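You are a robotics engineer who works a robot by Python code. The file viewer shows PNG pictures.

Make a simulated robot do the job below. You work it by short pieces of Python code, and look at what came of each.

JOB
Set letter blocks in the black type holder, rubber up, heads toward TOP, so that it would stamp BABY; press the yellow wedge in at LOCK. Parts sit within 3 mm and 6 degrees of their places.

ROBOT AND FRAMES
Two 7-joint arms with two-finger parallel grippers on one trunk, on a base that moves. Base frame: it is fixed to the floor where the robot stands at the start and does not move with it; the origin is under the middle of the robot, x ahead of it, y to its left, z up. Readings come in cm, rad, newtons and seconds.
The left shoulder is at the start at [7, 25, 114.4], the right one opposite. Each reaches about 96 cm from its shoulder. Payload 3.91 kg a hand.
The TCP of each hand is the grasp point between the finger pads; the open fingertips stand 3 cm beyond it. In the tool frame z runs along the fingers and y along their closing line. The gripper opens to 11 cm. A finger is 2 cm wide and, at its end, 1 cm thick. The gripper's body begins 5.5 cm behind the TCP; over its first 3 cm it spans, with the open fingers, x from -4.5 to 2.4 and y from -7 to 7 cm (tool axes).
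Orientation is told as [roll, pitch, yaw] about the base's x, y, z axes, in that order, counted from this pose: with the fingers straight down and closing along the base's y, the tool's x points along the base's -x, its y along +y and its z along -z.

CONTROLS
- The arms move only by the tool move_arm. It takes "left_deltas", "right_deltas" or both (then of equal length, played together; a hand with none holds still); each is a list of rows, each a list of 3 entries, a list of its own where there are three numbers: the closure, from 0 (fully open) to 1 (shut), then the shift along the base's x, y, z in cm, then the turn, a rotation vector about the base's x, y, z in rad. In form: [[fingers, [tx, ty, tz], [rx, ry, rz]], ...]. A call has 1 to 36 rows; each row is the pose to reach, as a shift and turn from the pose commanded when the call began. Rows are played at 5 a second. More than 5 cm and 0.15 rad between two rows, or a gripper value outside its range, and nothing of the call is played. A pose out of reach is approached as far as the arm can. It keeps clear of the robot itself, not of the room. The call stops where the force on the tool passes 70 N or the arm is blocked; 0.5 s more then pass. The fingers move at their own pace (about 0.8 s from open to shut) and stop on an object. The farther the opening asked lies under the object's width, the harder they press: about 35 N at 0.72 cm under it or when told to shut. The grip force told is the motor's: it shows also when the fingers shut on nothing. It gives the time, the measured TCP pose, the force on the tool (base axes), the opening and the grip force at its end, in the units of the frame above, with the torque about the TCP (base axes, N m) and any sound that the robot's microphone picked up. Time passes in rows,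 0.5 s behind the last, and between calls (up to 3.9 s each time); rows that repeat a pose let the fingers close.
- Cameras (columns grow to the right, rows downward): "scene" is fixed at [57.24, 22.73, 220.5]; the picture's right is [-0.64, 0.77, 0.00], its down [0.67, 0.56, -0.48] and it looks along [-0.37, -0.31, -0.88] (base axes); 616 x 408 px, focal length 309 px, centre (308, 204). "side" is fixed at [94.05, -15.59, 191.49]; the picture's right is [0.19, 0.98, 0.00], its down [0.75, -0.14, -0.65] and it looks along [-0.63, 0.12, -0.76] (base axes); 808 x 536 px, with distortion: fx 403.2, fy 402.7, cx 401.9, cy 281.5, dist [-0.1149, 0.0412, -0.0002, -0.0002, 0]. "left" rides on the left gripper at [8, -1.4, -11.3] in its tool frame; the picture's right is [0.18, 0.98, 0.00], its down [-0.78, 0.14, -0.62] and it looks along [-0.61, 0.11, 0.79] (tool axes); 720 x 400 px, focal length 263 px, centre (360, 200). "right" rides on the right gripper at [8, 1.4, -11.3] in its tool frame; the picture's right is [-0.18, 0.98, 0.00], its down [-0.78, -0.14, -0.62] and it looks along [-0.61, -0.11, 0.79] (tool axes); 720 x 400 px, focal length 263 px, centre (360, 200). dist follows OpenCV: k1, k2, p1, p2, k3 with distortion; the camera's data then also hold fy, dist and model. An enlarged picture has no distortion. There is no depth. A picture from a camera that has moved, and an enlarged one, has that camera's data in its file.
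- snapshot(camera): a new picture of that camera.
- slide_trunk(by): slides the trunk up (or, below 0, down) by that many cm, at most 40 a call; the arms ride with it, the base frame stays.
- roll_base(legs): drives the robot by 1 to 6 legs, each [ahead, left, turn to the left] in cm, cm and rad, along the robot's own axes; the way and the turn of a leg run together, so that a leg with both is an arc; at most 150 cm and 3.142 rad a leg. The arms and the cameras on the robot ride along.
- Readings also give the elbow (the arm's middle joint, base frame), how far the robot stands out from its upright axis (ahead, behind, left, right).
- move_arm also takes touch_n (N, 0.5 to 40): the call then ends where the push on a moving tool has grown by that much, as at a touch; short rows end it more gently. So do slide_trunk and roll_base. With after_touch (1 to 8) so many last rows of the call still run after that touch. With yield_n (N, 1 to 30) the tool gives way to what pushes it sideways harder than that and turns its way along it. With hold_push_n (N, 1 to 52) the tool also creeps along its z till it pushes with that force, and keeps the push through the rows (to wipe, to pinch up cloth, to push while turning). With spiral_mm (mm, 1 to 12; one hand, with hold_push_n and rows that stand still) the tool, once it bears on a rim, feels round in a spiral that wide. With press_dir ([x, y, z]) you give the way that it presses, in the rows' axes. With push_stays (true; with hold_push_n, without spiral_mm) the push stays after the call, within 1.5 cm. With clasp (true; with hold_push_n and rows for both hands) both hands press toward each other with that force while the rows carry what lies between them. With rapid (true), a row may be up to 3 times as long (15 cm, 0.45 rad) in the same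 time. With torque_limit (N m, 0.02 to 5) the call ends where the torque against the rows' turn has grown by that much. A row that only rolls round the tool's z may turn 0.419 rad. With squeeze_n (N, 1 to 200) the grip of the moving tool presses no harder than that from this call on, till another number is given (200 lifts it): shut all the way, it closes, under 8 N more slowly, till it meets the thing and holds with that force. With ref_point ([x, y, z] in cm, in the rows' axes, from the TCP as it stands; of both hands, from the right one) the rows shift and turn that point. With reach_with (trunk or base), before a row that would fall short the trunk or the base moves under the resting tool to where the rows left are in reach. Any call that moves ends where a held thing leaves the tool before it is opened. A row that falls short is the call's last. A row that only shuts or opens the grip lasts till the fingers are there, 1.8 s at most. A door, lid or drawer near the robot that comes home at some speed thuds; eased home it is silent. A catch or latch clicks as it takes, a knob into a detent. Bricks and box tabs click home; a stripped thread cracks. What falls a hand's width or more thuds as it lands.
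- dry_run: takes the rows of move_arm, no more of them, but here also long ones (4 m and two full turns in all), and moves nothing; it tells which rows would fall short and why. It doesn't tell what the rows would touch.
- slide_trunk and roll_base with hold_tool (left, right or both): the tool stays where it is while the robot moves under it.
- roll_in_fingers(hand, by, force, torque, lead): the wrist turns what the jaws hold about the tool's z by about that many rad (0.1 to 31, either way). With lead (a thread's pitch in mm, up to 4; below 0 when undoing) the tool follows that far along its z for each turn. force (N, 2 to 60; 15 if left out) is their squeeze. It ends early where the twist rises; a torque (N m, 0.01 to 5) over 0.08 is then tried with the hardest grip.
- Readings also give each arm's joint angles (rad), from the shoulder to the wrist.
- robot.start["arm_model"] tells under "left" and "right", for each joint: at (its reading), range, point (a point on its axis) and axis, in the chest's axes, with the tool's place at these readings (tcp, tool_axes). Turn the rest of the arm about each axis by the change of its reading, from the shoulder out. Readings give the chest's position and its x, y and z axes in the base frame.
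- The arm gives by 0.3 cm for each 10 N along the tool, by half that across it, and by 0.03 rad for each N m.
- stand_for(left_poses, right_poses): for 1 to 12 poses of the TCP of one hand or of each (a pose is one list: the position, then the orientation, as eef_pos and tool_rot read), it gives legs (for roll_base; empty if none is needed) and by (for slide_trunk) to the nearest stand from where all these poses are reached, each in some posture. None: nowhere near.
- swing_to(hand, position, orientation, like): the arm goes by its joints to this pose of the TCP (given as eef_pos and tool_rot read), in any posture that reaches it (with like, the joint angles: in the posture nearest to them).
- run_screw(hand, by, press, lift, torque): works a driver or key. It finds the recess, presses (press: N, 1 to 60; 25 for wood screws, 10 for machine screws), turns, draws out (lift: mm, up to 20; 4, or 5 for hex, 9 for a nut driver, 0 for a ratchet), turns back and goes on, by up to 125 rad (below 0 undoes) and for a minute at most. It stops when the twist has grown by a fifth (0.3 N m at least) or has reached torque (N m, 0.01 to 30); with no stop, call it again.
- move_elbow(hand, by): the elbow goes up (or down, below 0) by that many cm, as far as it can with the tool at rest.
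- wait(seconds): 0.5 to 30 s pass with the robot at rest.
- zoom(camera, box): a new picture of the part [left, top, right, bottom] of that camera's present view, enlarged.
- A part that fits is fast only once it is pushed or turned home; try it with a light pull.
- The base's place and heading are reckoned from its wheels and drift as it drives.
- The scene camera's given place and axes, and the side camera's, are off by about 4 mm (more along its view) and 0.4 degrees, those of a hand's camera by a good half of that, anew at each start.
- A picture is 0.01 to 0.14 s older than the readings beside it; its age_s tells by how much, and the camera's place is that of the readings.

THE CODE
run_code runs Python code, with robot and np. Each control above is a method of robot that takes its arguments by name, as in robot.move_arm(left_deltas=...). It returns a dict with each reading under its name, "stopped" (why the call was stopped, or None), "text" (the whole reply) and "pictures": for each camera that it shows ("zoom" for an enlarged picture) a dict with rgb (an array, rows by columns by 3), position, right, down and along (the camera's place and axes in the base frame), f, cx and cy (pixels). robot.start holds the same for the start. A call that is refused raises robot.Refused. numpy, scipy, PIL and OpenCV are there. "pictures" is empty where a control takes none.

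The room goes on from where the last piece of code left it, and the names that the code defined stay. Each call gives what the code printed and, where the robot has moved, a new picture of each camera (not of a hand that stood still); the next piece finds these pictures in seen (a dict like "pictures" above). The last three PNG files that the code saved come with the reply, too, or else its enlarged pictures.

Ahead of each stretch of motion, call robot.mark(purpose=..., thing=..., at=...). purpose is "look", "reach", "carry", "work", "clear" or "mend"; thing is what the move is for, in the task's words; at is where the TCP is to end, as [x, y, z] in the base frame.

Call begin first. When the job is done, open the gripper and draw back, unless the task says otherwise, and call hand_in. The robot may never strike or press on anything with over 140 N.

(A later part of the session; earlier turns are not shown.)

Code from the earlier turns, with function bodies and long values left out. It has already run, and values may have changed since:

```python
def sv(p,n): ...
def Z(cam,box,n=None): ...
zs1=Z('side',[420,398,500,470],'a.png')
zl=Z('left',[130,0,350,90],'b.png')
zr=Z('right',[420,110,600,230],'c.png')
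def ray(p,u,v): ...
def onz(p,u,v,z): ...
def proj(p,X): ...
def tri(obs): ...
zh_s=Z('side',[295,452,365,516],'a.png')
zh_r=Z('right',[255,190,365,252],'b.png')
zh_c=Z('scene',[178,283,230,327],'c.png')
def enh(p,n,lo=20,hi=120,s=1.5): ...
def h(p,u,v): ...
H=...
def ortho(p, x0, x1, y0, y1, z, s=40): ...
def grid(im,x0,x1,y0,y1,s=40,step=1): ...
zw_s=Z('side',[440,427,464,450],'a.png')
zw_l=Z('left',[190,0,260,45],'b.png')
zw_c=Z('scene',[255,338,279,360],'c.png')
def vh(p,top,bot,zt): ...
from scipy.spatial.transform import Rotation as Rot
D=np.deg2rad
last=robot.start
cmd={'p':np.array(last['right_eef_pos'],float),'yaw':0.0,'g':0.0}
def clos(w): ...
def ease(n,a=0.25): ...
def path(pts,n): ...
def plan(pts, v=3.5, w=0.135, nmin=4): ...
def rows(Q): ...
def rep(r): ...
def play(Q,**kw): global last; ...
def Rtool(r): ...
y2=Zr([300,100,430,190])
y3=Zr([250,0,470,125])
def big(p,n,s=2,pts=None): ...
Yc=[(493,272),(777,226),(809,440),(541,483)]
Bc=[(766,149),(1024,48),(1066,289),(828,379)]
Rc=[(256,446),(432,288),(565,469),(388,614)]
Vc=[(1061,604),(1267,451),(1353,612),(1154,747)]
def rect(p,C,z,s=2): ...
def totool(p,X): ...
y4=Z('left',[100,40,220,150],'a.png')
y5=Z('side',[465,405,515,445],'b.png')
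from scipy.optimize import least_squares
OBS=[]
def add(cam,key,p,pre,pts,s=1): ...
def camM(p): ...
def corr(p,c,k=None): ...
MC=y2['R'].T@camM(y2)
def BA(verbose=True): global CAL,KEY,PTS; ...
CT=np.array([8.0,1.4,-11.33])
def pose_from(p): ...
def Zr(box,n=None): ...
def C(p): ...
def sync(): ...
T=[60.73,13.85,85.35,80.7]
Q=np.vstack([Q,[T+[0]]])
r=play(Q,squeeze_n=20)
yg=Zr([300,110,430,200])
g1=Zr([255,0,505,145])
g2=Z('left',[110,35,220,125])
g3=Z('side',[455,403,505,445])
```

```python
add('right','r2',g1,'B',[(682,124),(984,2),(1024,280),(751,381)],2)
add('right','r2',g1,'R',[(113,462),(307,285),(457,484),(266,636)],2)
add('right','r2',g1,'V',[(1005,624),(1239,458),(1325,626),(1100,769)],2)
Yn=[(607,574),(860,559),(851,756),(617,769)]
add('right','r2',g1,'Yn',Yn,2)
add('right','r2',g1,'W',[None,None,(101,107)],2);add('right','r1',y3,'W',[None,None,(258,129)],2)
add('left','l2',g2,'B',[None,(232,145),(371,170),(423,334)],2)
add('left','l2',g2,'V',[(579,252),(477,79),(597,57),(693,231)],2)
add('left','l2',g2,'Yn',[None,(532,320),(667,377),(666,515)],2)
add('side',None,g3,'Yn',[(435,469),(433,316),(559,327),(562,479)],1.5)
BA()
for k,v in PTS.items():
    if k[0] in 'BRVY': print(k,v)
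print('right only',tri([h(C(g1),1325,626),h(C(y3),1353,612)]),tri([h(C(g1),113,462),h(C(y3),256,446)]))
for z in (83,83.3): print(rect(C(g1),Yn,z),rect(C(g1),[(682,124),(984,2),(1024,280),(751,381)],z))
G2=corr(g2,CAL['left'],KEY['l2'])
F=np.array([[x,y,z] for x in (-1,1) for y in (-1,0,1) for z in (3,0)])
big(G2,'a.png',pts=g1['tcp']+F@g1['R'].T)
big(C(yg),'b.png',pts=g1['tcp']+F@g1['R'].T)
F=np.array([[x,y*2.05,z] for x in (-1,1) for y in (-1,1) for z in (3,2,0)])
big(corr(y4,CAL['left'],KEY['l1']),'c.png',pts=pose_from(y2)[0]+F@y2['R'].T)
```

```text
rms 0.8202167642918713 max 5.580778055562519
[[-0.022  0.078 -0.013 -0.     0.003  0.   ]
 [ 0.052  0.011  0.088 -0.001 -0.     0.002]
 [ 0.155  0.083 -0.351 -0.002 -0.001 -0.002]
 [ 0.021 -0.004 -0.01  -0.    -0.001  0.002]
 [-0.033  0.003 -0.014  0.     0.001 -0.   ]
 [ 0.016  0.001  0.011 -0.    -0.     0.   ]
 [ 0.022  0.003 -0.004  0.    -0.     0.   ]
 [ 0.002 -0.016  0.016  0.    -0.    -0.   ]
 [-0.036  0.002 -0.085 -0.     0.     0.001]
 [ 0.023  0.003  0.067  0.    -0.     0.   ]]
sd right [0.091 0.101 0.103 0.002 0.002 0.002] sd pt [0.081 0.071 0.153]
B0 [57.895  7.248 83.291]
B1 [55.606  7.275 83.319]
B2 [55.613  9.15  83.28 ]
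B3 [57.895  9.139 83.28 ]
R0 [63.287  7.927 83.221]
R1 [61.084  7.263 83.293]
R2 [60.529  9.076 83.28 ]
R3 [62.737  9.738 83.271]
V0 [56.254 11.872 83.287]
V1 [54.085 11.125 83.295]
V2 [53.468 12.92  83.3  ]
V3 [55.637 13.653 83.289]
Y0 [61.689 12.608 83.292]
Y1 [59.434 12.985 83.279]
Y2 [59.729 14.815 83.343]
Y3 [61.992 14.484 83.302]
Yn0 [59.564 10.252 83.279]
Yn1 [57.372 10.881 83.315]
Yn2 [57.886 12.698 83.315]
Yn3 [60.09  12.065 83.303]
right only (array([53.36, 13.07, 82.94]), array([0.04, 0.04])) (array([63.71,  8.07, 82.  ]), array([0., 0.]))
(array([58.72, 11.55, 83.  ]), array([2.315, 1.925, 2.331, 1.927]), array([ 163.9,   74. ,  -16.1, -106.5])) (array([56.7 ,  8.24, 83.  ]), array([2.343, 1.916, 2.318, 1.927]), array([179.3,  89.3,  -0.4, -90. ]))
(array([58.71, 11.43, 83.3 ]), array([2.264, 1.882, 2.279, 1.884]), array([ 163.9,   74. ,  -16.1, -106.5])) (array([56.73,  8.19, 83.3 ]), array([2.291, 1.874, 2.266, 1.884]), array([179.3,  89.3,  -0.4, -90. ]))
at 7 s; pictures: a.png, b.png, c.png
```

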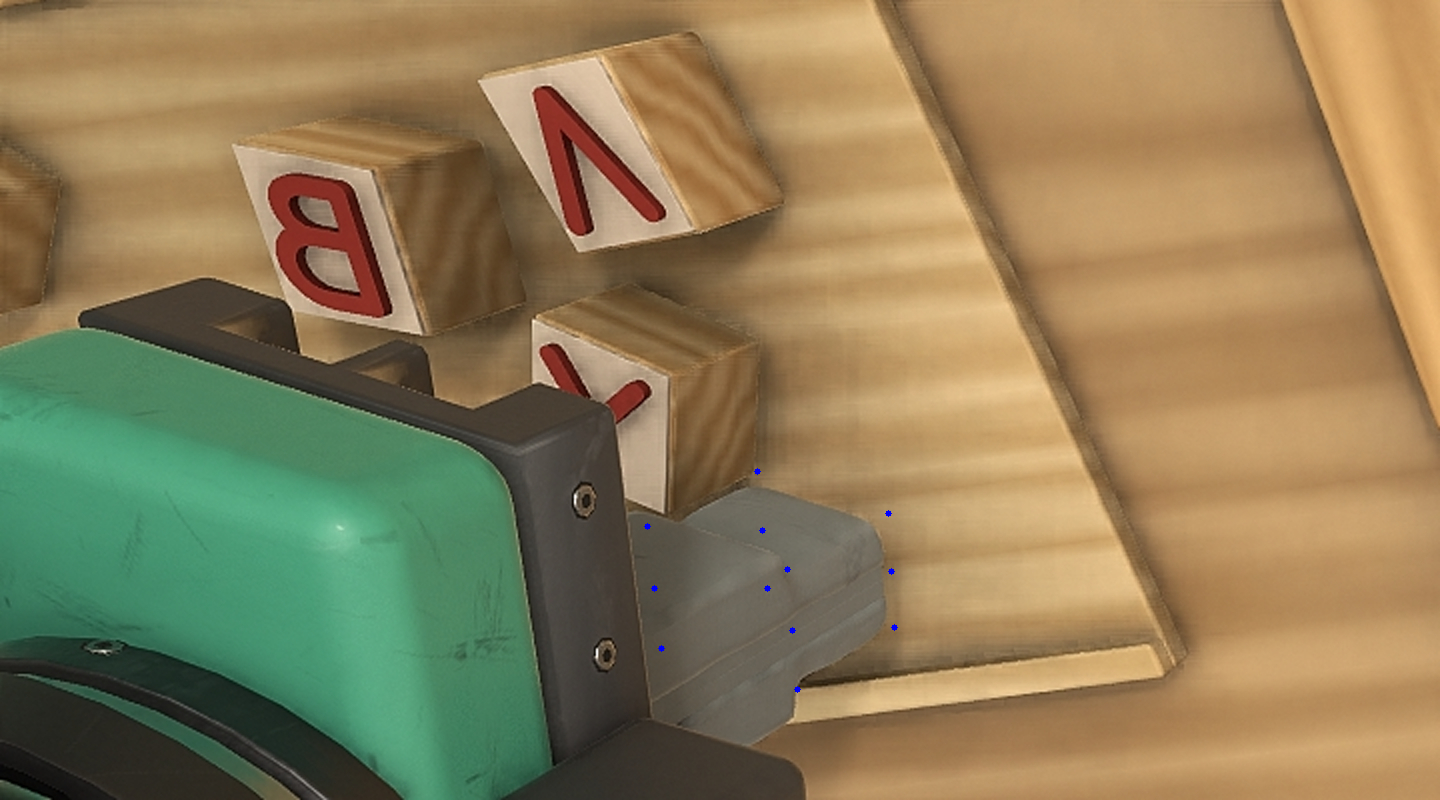

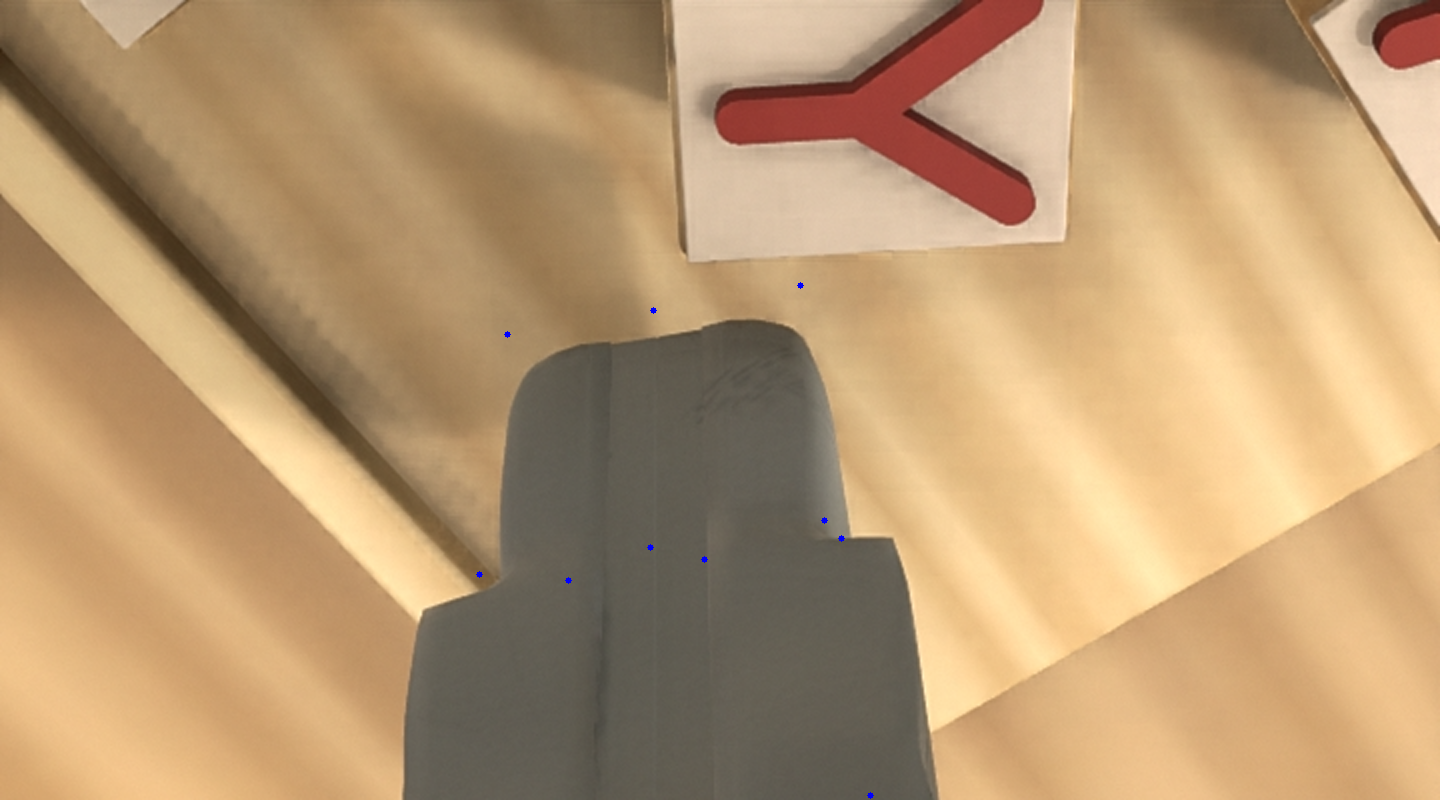

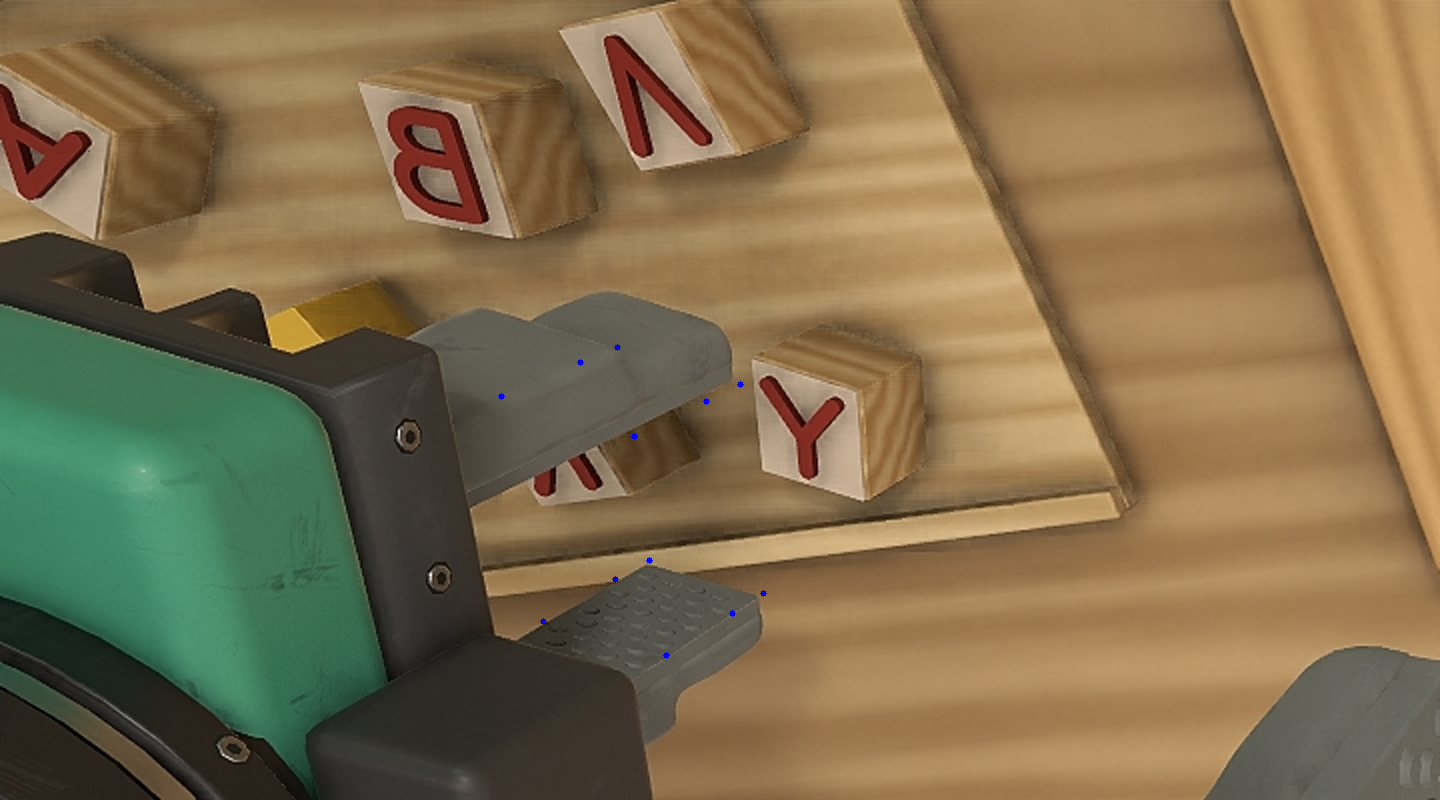

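```python
sync()
def U(a): return np.array([np.cos(D(a)),np.sin(D(a))])
Yp=np.array([58.72,11.47]);t=Yp+0.15*U(73.9)
robot.mark(purpose='mend',thing='letter block Y',at=[t[0],t[1],85.2])
p=cmd['p'];y0=cmd['yaw']
Q=plan([[p[0],p[1],87.8,y0,0],[60.2,13.2,88.5,105,1.5],[t[0],t[1],88.3,155,2.7],[t[0],t[1],87.4,163.9,2.7]],v=1.5)
print(Q,robot.dry_run(right_deltas=rows(Q))['text'])
r=play(Q)
k1=Zr([280,90,450,200])
F=np.array([[x,y,z] for x in (-1,1) for y in (-k1['w']/2-1.1,-k1['w']/2,k1['w']/2,k1['w']/2+1.1) for z in (k1['tcp'][2]-83.25,)])
big(C(k1),'a.png',pts=k1['tcp']+F@k1['R'].T)
k2=Zr([150,0,510,200]);big(k2,'b.png')
```

```text
sync [60.736 13.793 85.109] [ 0.018  0.219 80.835] was [60.73 13.85 85.35] 80.7
[[ 60.735  13.792  85.407  80.874   0.002]
 [ 60.721  13.776  86.25   81.51    0.042]
 [ 60.641  13.687  87.484  85.122   0.266]
 [ 60.478  13.507  88.136  92.478   0.723]
 [ 60.303  13.314  88.299  99.875   1.121]
 [ 60.113  13.104  88.381 107.271   1.427]
 [ 59.913  12.884  88.416 114.667   1.68 ]
 [ 59.707  12.656  88.421 122.064   1.897]
 [ 59.496  12.424  88.402 129.46    2.087]
 [ 59.289  12.195  88.355 136.857   2.26 ]
 [ 59.097  11.983  88.256 144.253   2.421]
 [ 58.928  11.798  88.081 151.609   2.561]
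 [ 58.813  11.67   87.823 158.015   2.657]
 [ 58.766  11.619  87.54  162.362   2.696]
 [ 58.762  11.614  87.4   163.9     2.7  ]] every row is in reach
t 10.6 stop None pos [58.63, 11.67, 87.63] rot [  0.23  -0.17 163.69] F [0.4, -0.4, -0.7] M [-0.03, 0.0, 0.05] w 2.69 gf 0.1
at 11 s; pictures: scene, right, side, a.png, b.png
```

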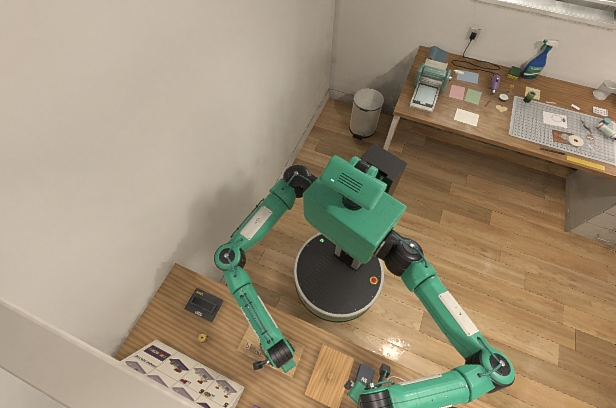

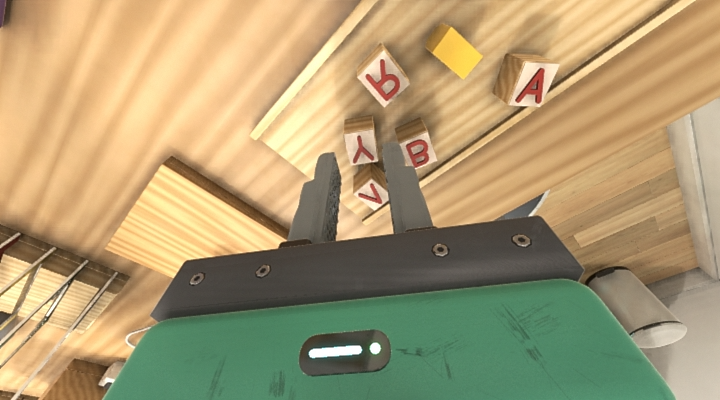

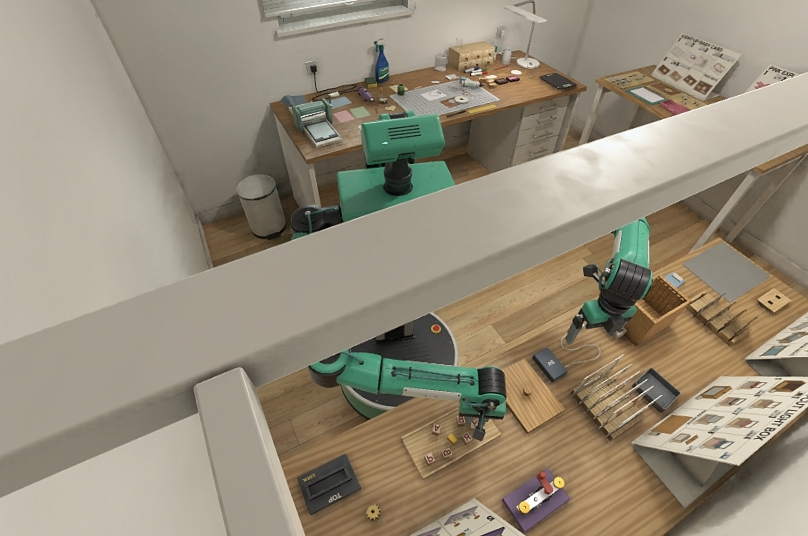

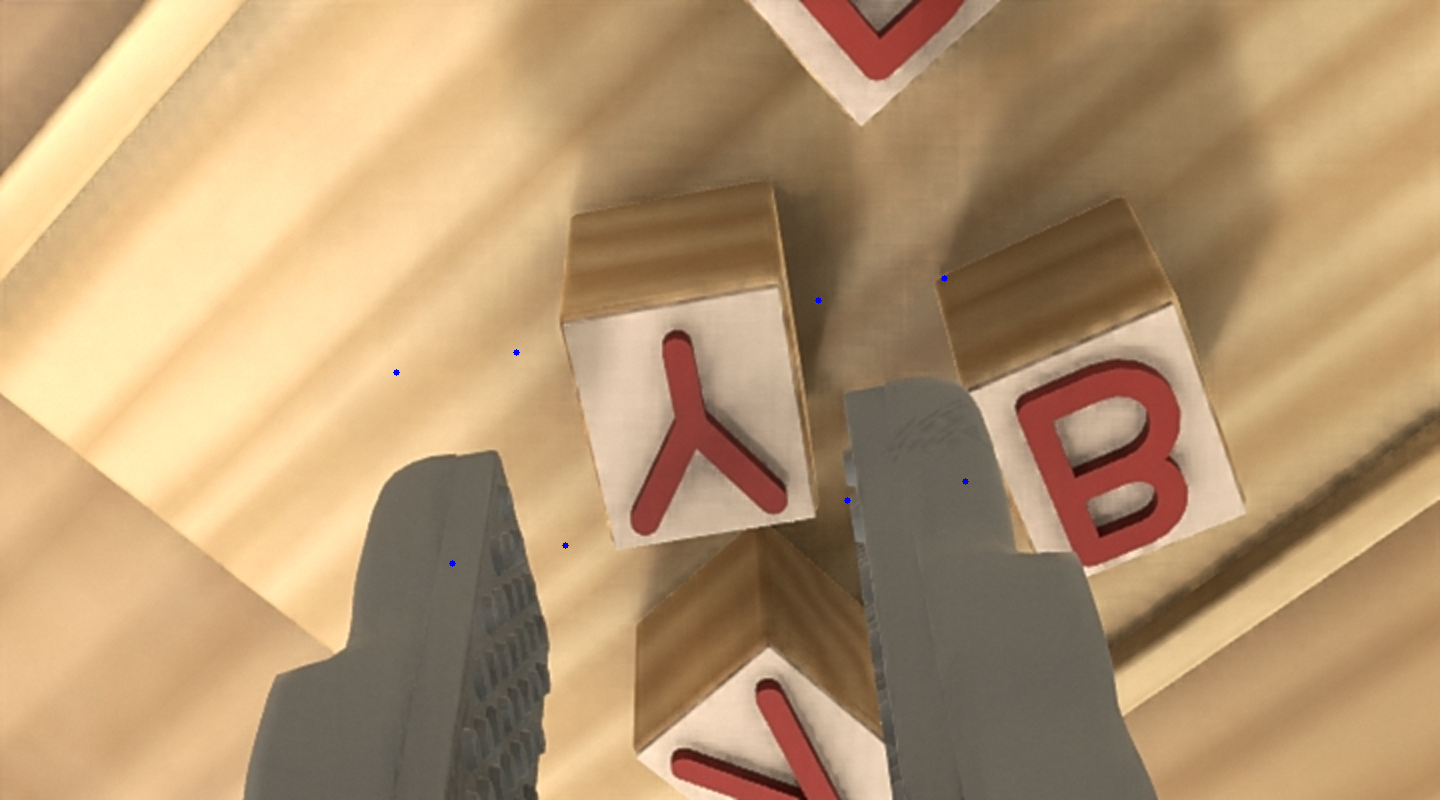

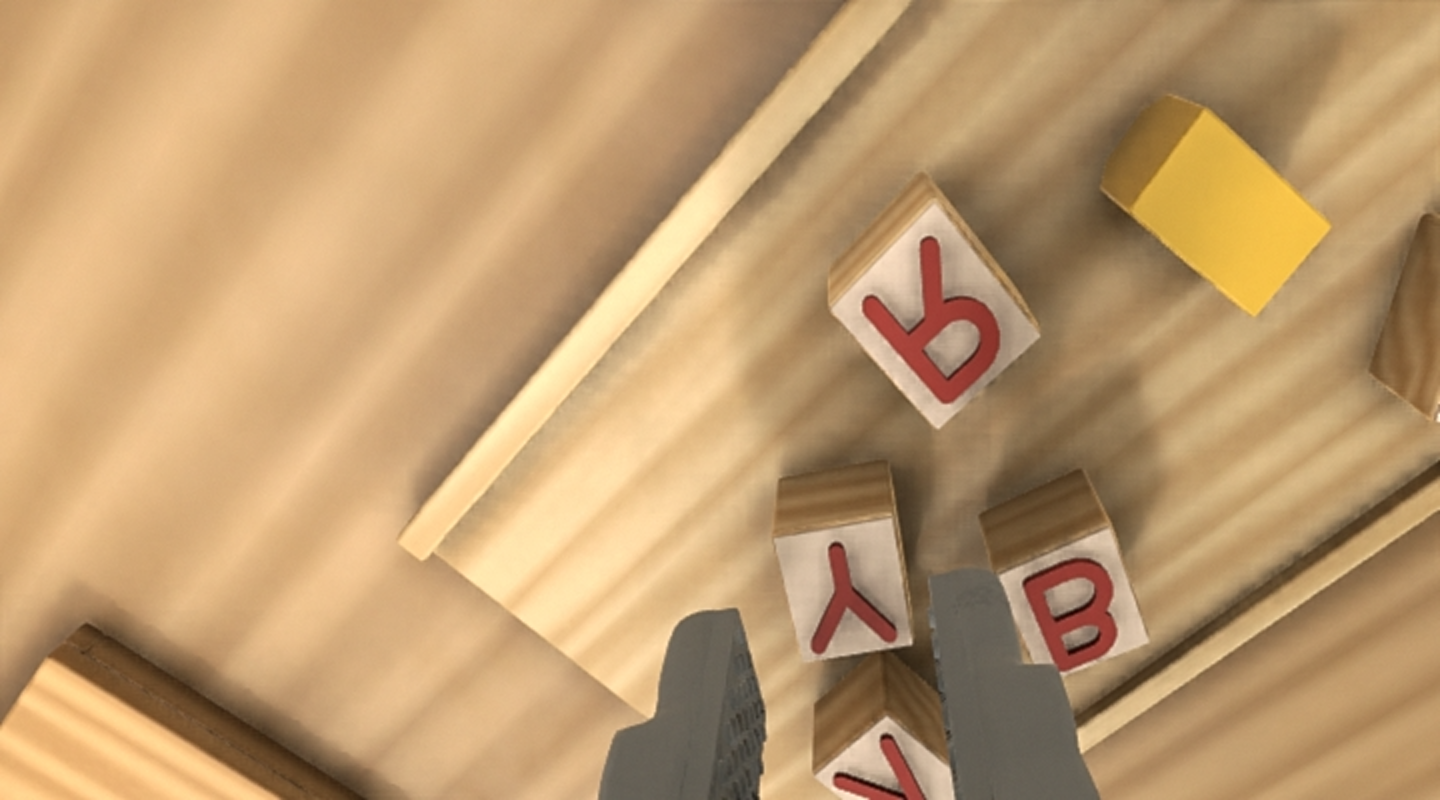

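```python
Yk=[(778,288),(815,518),(617,549),(564,324)]
add('right','r3',k1,'Yn',Yk,2);add('right','r3',k1,'B',[(1171,305),(1246,512),None,(969,392)],2);add('right','r3',k1,'V',[(769,647),None,None,(637,756)],2)
add('right','r3',k2,'R',[(934,202),(1038,337),(939,429),(832,307)],2);add('right','r3',k2,'W',[(1331,227),(1256,316),(1132,210),(1205,108)],2)
BA()
print(rect(C(k1),Yk,PTS['Yn0'][2]),PTS['Yn0'],[PTS['W%d'%i] for i in range(4)])
print([onz(C(k2),u/2,v/2,z) for u,v,z in [(1132,210,83.25),(1205,108,83.25),(1101,187,80.85),(1106,162,80.85),(1168,95,80.85),(1152,103,80.85)]])
sync()
c=rect(C(k1),Yk,PTS['Yn0'][2])[0];print('Y in tool',totool(k1,c))
```

```text
rms 0.7969920241298825 max 5.5588408902880815
[[-0.129  0.038  0.005 -0.002  0.004  0.   ]
 [ 0.022  0.063  0.102 -0.001 -0.     0.002]
 [ 0.12   0.061 -0.473 -0.002 -0.001 -0.001]
 [ 0.017 -0.017 -0.134 -0.    -0.001  0.003]
 [-0.026 -0.01  -0.002 -0.     0.    -0.   ]
 [ 0.016  0.004  0.006 -0.    -0.     0.   ]
 [ 0.021  0.01  -0.008  0.    -0.     0.   ]
 [ 0.021 -0.01   0.025  0.    -0.001 -0.   ]
 [-0.047 -0.018 -0.07  -0.     0.     0.   ]
 [ 0.013 -0.012  0.078  0.    -0.    -0.   ]
 [-0.006  0.033 -0.027  0.     0.     0.   ]]
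sd right [0.057 0.088 0.095 0.002 0.002 0.002] sd pt [0.043 0.041 0.139]
(array([58.81, 11.41, 83.24]), array([2.304, 1.893, 2.306, 1.892]), array([ 163.9,   73.5,  -16.2, -106.6])) [59.649 10.204 83.245] [array([60.749,  3.255, 83.246]), array([60.058,  4.437, 83.251]), array([62.113,  5.623, 83.263]), array([62.808,  4.445, 83.265])]
[array([62.11 ,  5.538, 83.25 ]), array([62.799,  4.382, 83.25 ]), array([62.018,  5.493, 80.85 ]), array([62.297,  5.326, 80.85 ]), array([62.699,  4.271, 80.85 ]), array([62.708,  4.504, 80.85 ])]
sync [58.746 11.413 87.661] [  0.15    0.109 163.715] was [58.762 11.614 87.4  ] 163.9
Y in tool [ 0.054 -0.027  4.421]
at 11 s; pictures: none, as the robot has not moved
```

```python
t=cmd['p'][:2]+0.10*U(73.9)
T=[t[0],t[1],85.25,163.8]
robot.mark(purpose='reach',thing='letter block Y',at=T[:3])
Q=plan([T[:2]+[86.8,T[3],2.7],T+[2.7]],v=0.9)
Q=np.vstack([Q,[T+[0]]])
r=play(Q,squeeze_n=14)
yg2=Zr([300,120,430,210]);big(yg2,'a.png')
y6=Z('left',[110,45,200,115],'b.png')
```

```text
t 12.7 stop None pos [58.6, 11.82, 85.16] rot [  0.11   0.06 163.52] F [-0.8, 0.2, -0.2] M [0.01, 0.01, 0.02] w 1.93 gf 12.4
at 13 s; pictures: scene, right, side, a.png, b.png
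```

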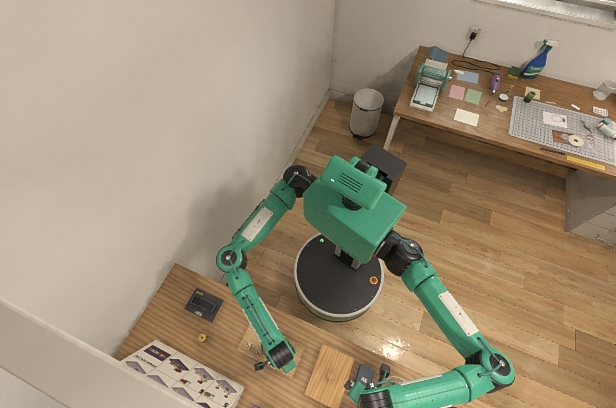

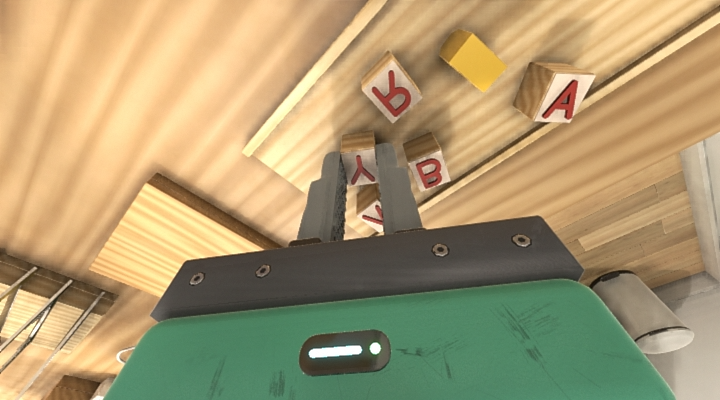

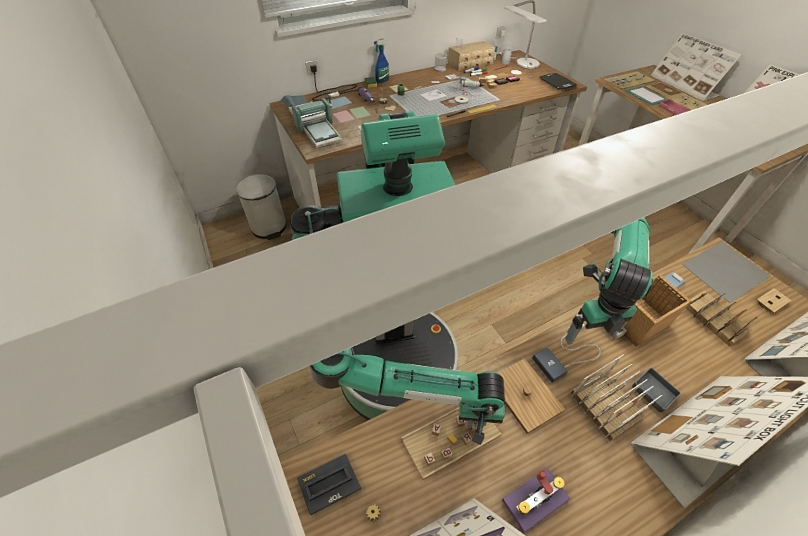

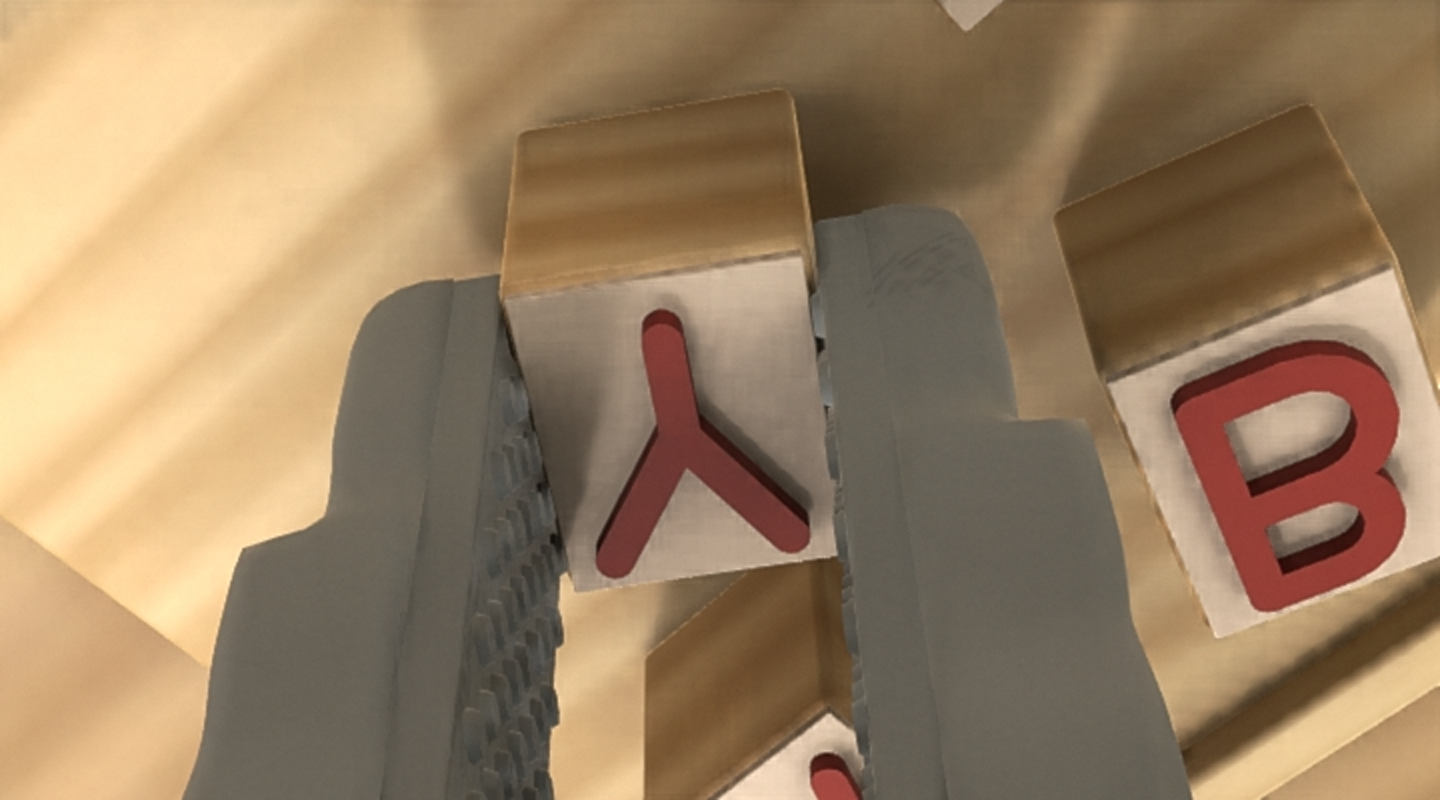

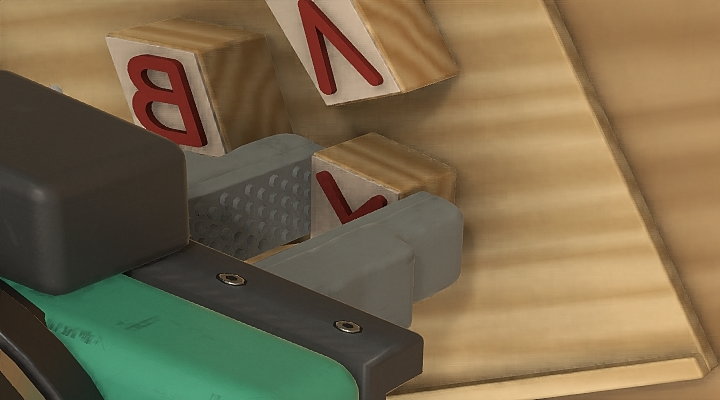

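```python
for k in PTS:
    if ' ' in k: print(k,PTS[k])
Lm=(PTS['near-left inner']+PTS['far-left inner'])[:2]/2
t=Lm+1.2*U(-72.8);p=cmd['p'];y0=cmd['yaw']
Q=plan([[p[0],p[1],89.0,y0,0],[p[0],p[1],92.5,y0-6,0],[62,-8,94,90,0],[t[0],t[1],92,20,0],[t[0],t[1],87.6,17.2,0]],v=2.6)
print(t,len(Q),Q[:6],robot.dry_run(right_deltas=rows(Q))['text'])
robot.mark(purpose='carry',thing='letter block Y',at=[t[0],t[1],85.7])
r=play(Q);print(r['right_elbow'],r['stands out'])
m1=Zr([160,85,430,235]);big(m1,'a.png')
m2=Zr([300,110,430,200]);big(m2,'b.png')
m3=Z('side',[295,452,365,516],'c.png')
```

```text
K top [ 65.137 -35.786  81.426]
L corner [ 63.489 -33.026  81.403]
far-left inner [ 66.119 -24.407  82.503]
far-left outer [ 66.503 -23.36   82.48 ]
far-right inner [ 69.005 -33.893  82.268]
near-left inner [ 63.676 -25.158  82.479]
near-left top outer [ 62.782 -24.511  82.458]
near-right inner [ 66.591 -34.572  82.465]
near-right outer [ 66.186 -35.676  82.43 ]
[ 65.252 -25.929] 26 [[ 58.774  11.509  85.56  163.795   0.   ]
 [ 58.774  11.509  86.473 163.712   0.   ]
 [ 58.774  11.509  87.935 163.318   0.   ]
 [ 58.774  11.509  89.862 161.998   0.   ]
 [ 58.895  10.774  91.635 156.827   0.   ]
 [ 59.207   8.889  92.295 149.393   0.   ]] every row is in reach
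t 18.3 stop None pos [65.12, -25.68, 87.54] rot [-0.17  0.06 17.19] F [0.7, -0.1, -0.3] M [0.01, -0.01, 0.0] w 1.93 gf 12.0
[37.73, -50.8, 110.79] [70.7, 29.0, 68.6, 58.0]
at 18 s; pictures: scene, right, side, a.png, b.png, c.png
```

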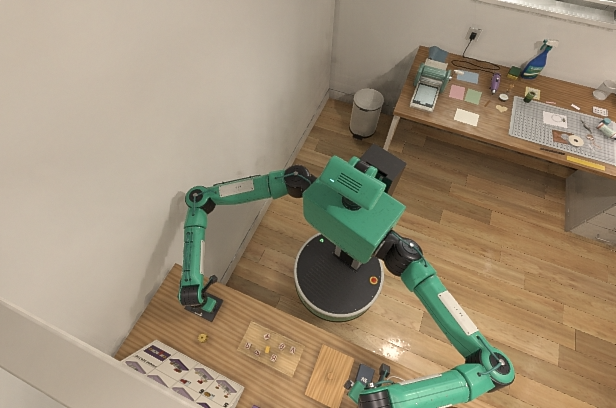

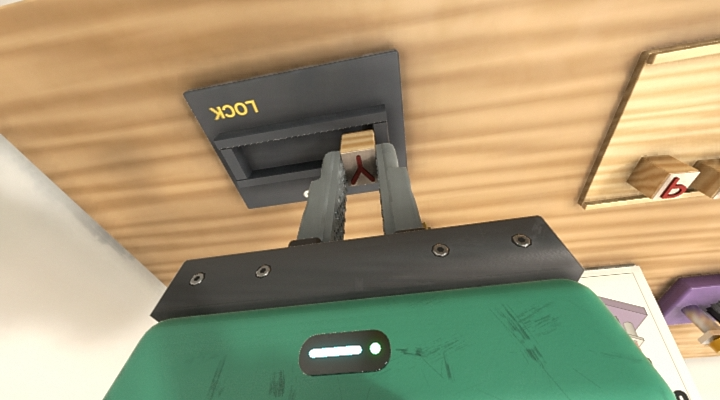

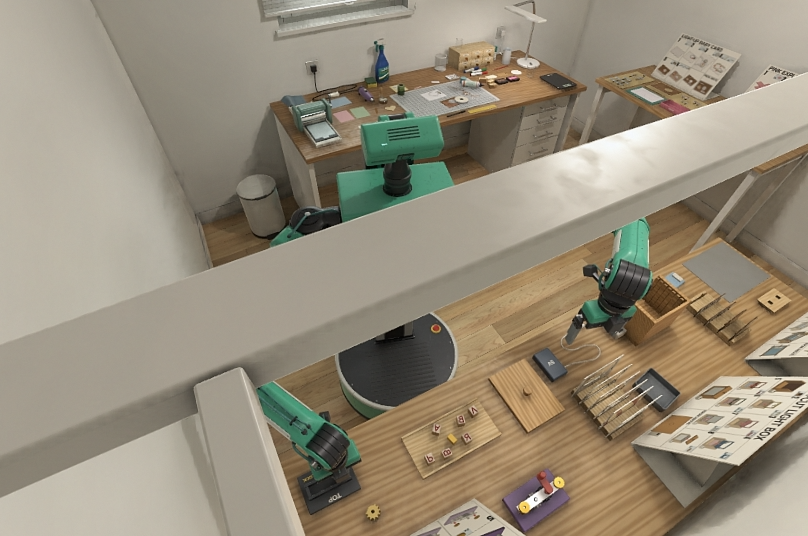

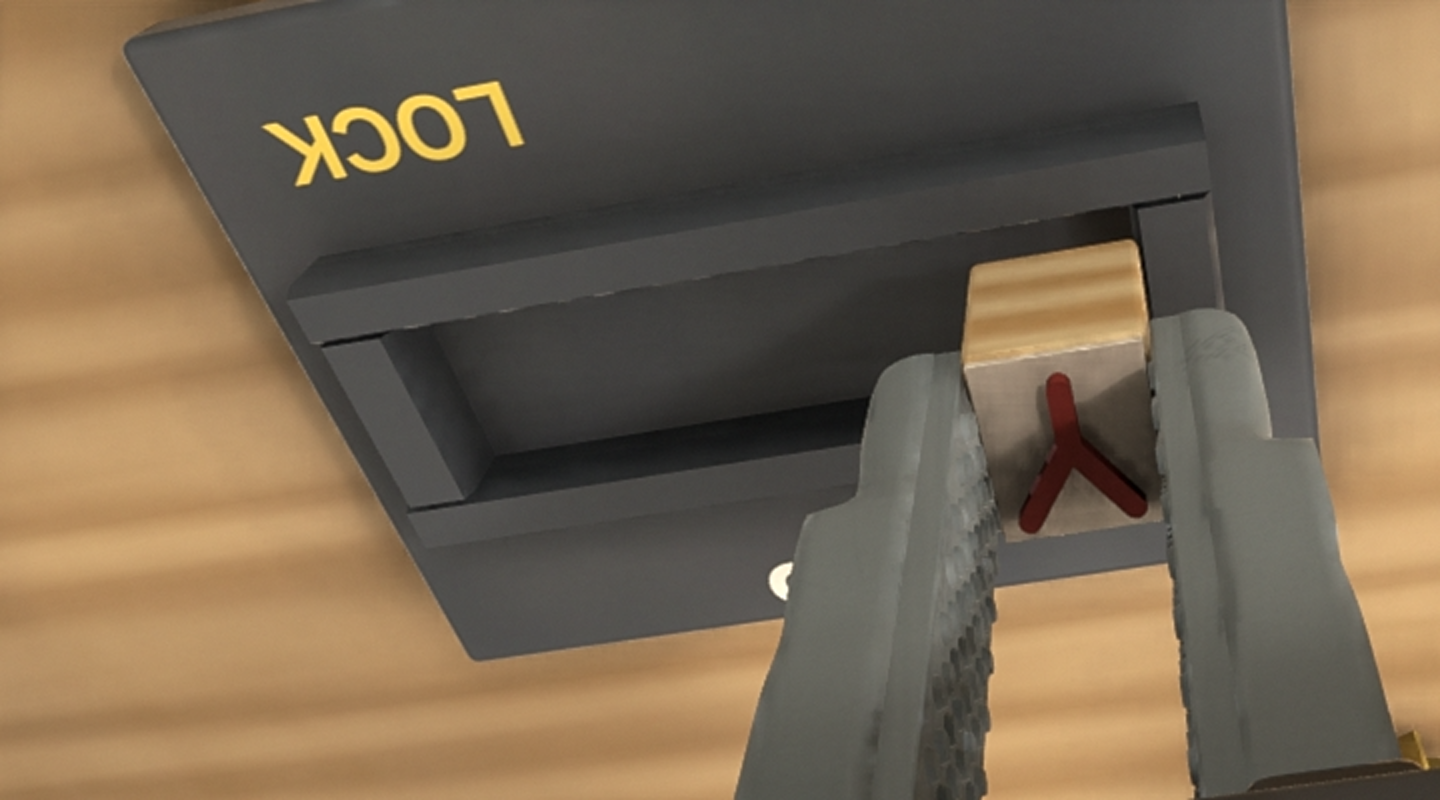

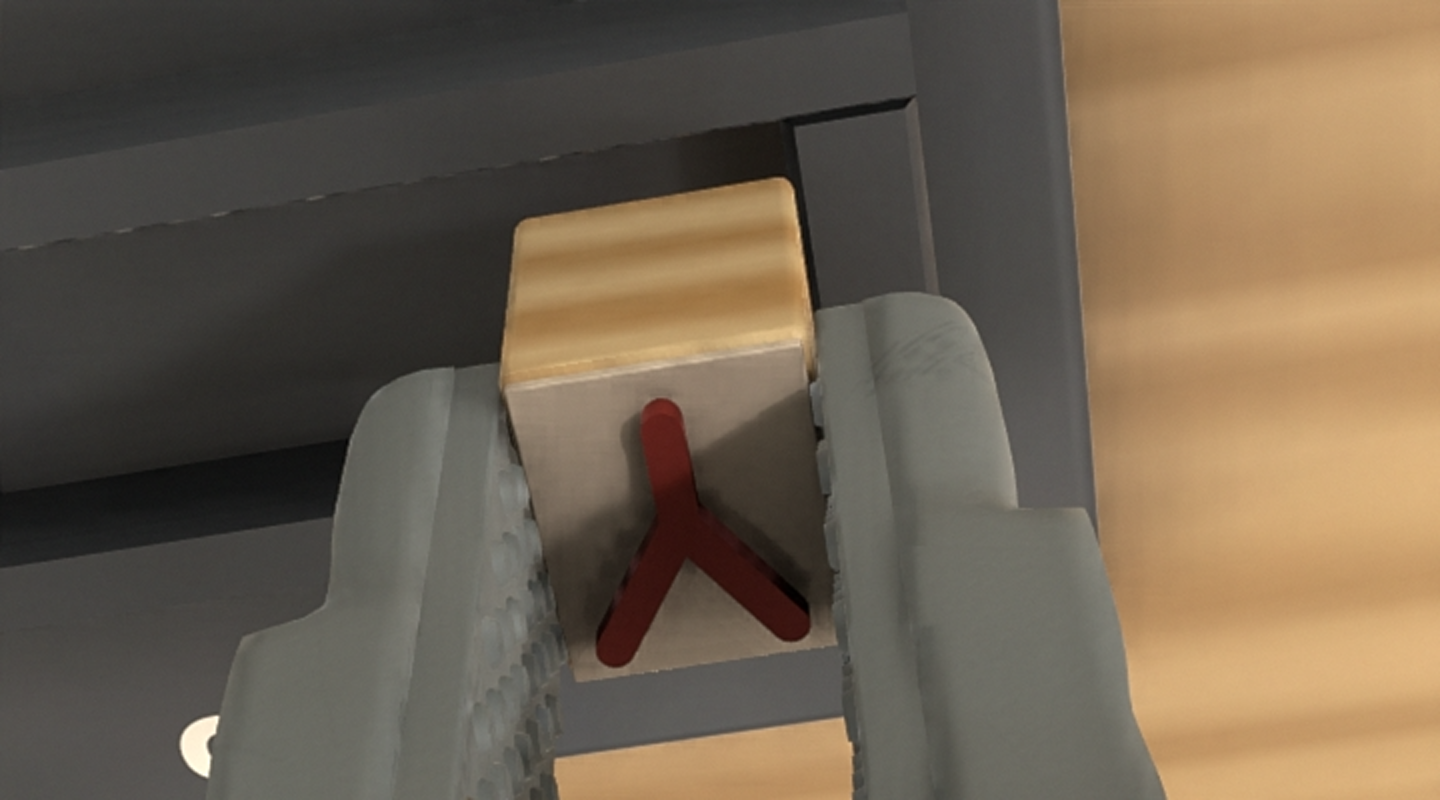

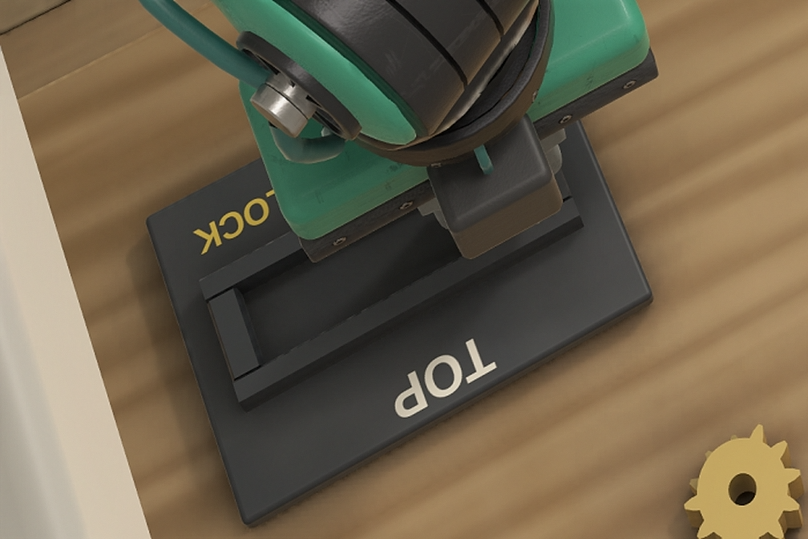

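```python
m4=Zr([195,115,285,200]);enh(m4,'a.png',15,100,2);enh(m1,'b.png',15,100,2)
for n,uv in {'near-left top outer':(1205,140),'near-left inner':(1137,208),'near-right outer':(287,298),'near-right inner':(381,337),'far-right inner':(465,500),'L corner':(500,82),'K top':(295,186)}.items():
    OBS.append(('right','r4',m1,n,uv[0]/2,uv[1]/2))
BA()
for k in PTS:
    if ' ' in k: print(k,PTS[k])
def fitbox(p,obs,x0,full=False,s=2):
    M=np.array([o[0] for o in obs],float);uv=np.array([o[1] for o in obs])/s
    def f(x):
        R=Rot.from_euler('xyz',[x[4],x[5],x[3]],degrees=True).as_matrix()
        return np.r_[(proj(p,x[:3]+M@R.T)-uv).ravel(),x[4:]/(3 if full else .05)]
    so=least_squares(f,np.r_[x0,0,0]);return so.x,np.sqrt(np.mean(so.fun**2))
a,b=1.15,0.945
ob=[((-a,b,0),(801,344)),((a,b,0),(839,644)),((a,-b,0),(576,682)),((-a,-b,0),(506,392))]
for full in (0,1): print(fitbox(C(m2),ob,[65,-26,85.6,17],full))
print(m2['tcp'])
```

```text
rms 0.7832461563085681 max 5.592570054890018
[[-0.136  0.057  0.008 -0.002  0.004 -0.   ]
 [ 0.025  0.065  0.1   -0.001 -0.     0.002]
 [ 0.128  0.073 -0.376 -0.002 -0.001 -0.001]
 [ 0.016 -0.01  -0.067 -0.    -0.001  0.003]
 [-0.028 -0.006 -0.003 -0.     0.    -0.   ]
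 [ 0.017  0.003  0.006 -0.    -0.     0.   ]
 [ 0.022  0.008 -0.007  0.    -0.     0.   ]
 [ 0.029  0.003  0.018  0.001 -0.001 -0.   ]
 [-0.054 -0.016 -0.066 -0.     0.     0.   ]
 [ 0.005 -0.01   0.085  0.    -0.    -0.   ]
 [-0.002  0.039 -0.023  0.    -0.     0.   ]
 [ 0.002 -0.023 -0.002 -0.     0.    -0.   ]]
sd right [0.055 0.082 0.095 0.002 0.002 0.001] sd pt [0.04  0.036 0.135]
K top [ 65.128 -35.721  81.472]
L corner [ 63.482 -32.968  81.452]
far-left inner [ 66.111 -24.36   82.548]
far-left outer [ 66.494 -23.314  82.524]
far-right inner [ 69.023 -33.795  82.486]
near-left inner [ 63.673 -25.114  82.523]
near-left top outer [ 62.771 -24.457  82.507]
near-right inner [ 66.581 -34.511  82.512]
near-right outer [ 66.179 -35.611  82.481]
(array([ 65.292, -25.718,  85.543,  16.505,  -0.004,  -0.002]), np.float64(0.8774147547025848))
(array([ 65.316, -25.714,  85.501,  16.246,  -1.438,  -0.466]), np.float64(0.705742416130013))
[ 65.186 -25.629  87.592]
at 18 s; pictures: a.png, b.png
```

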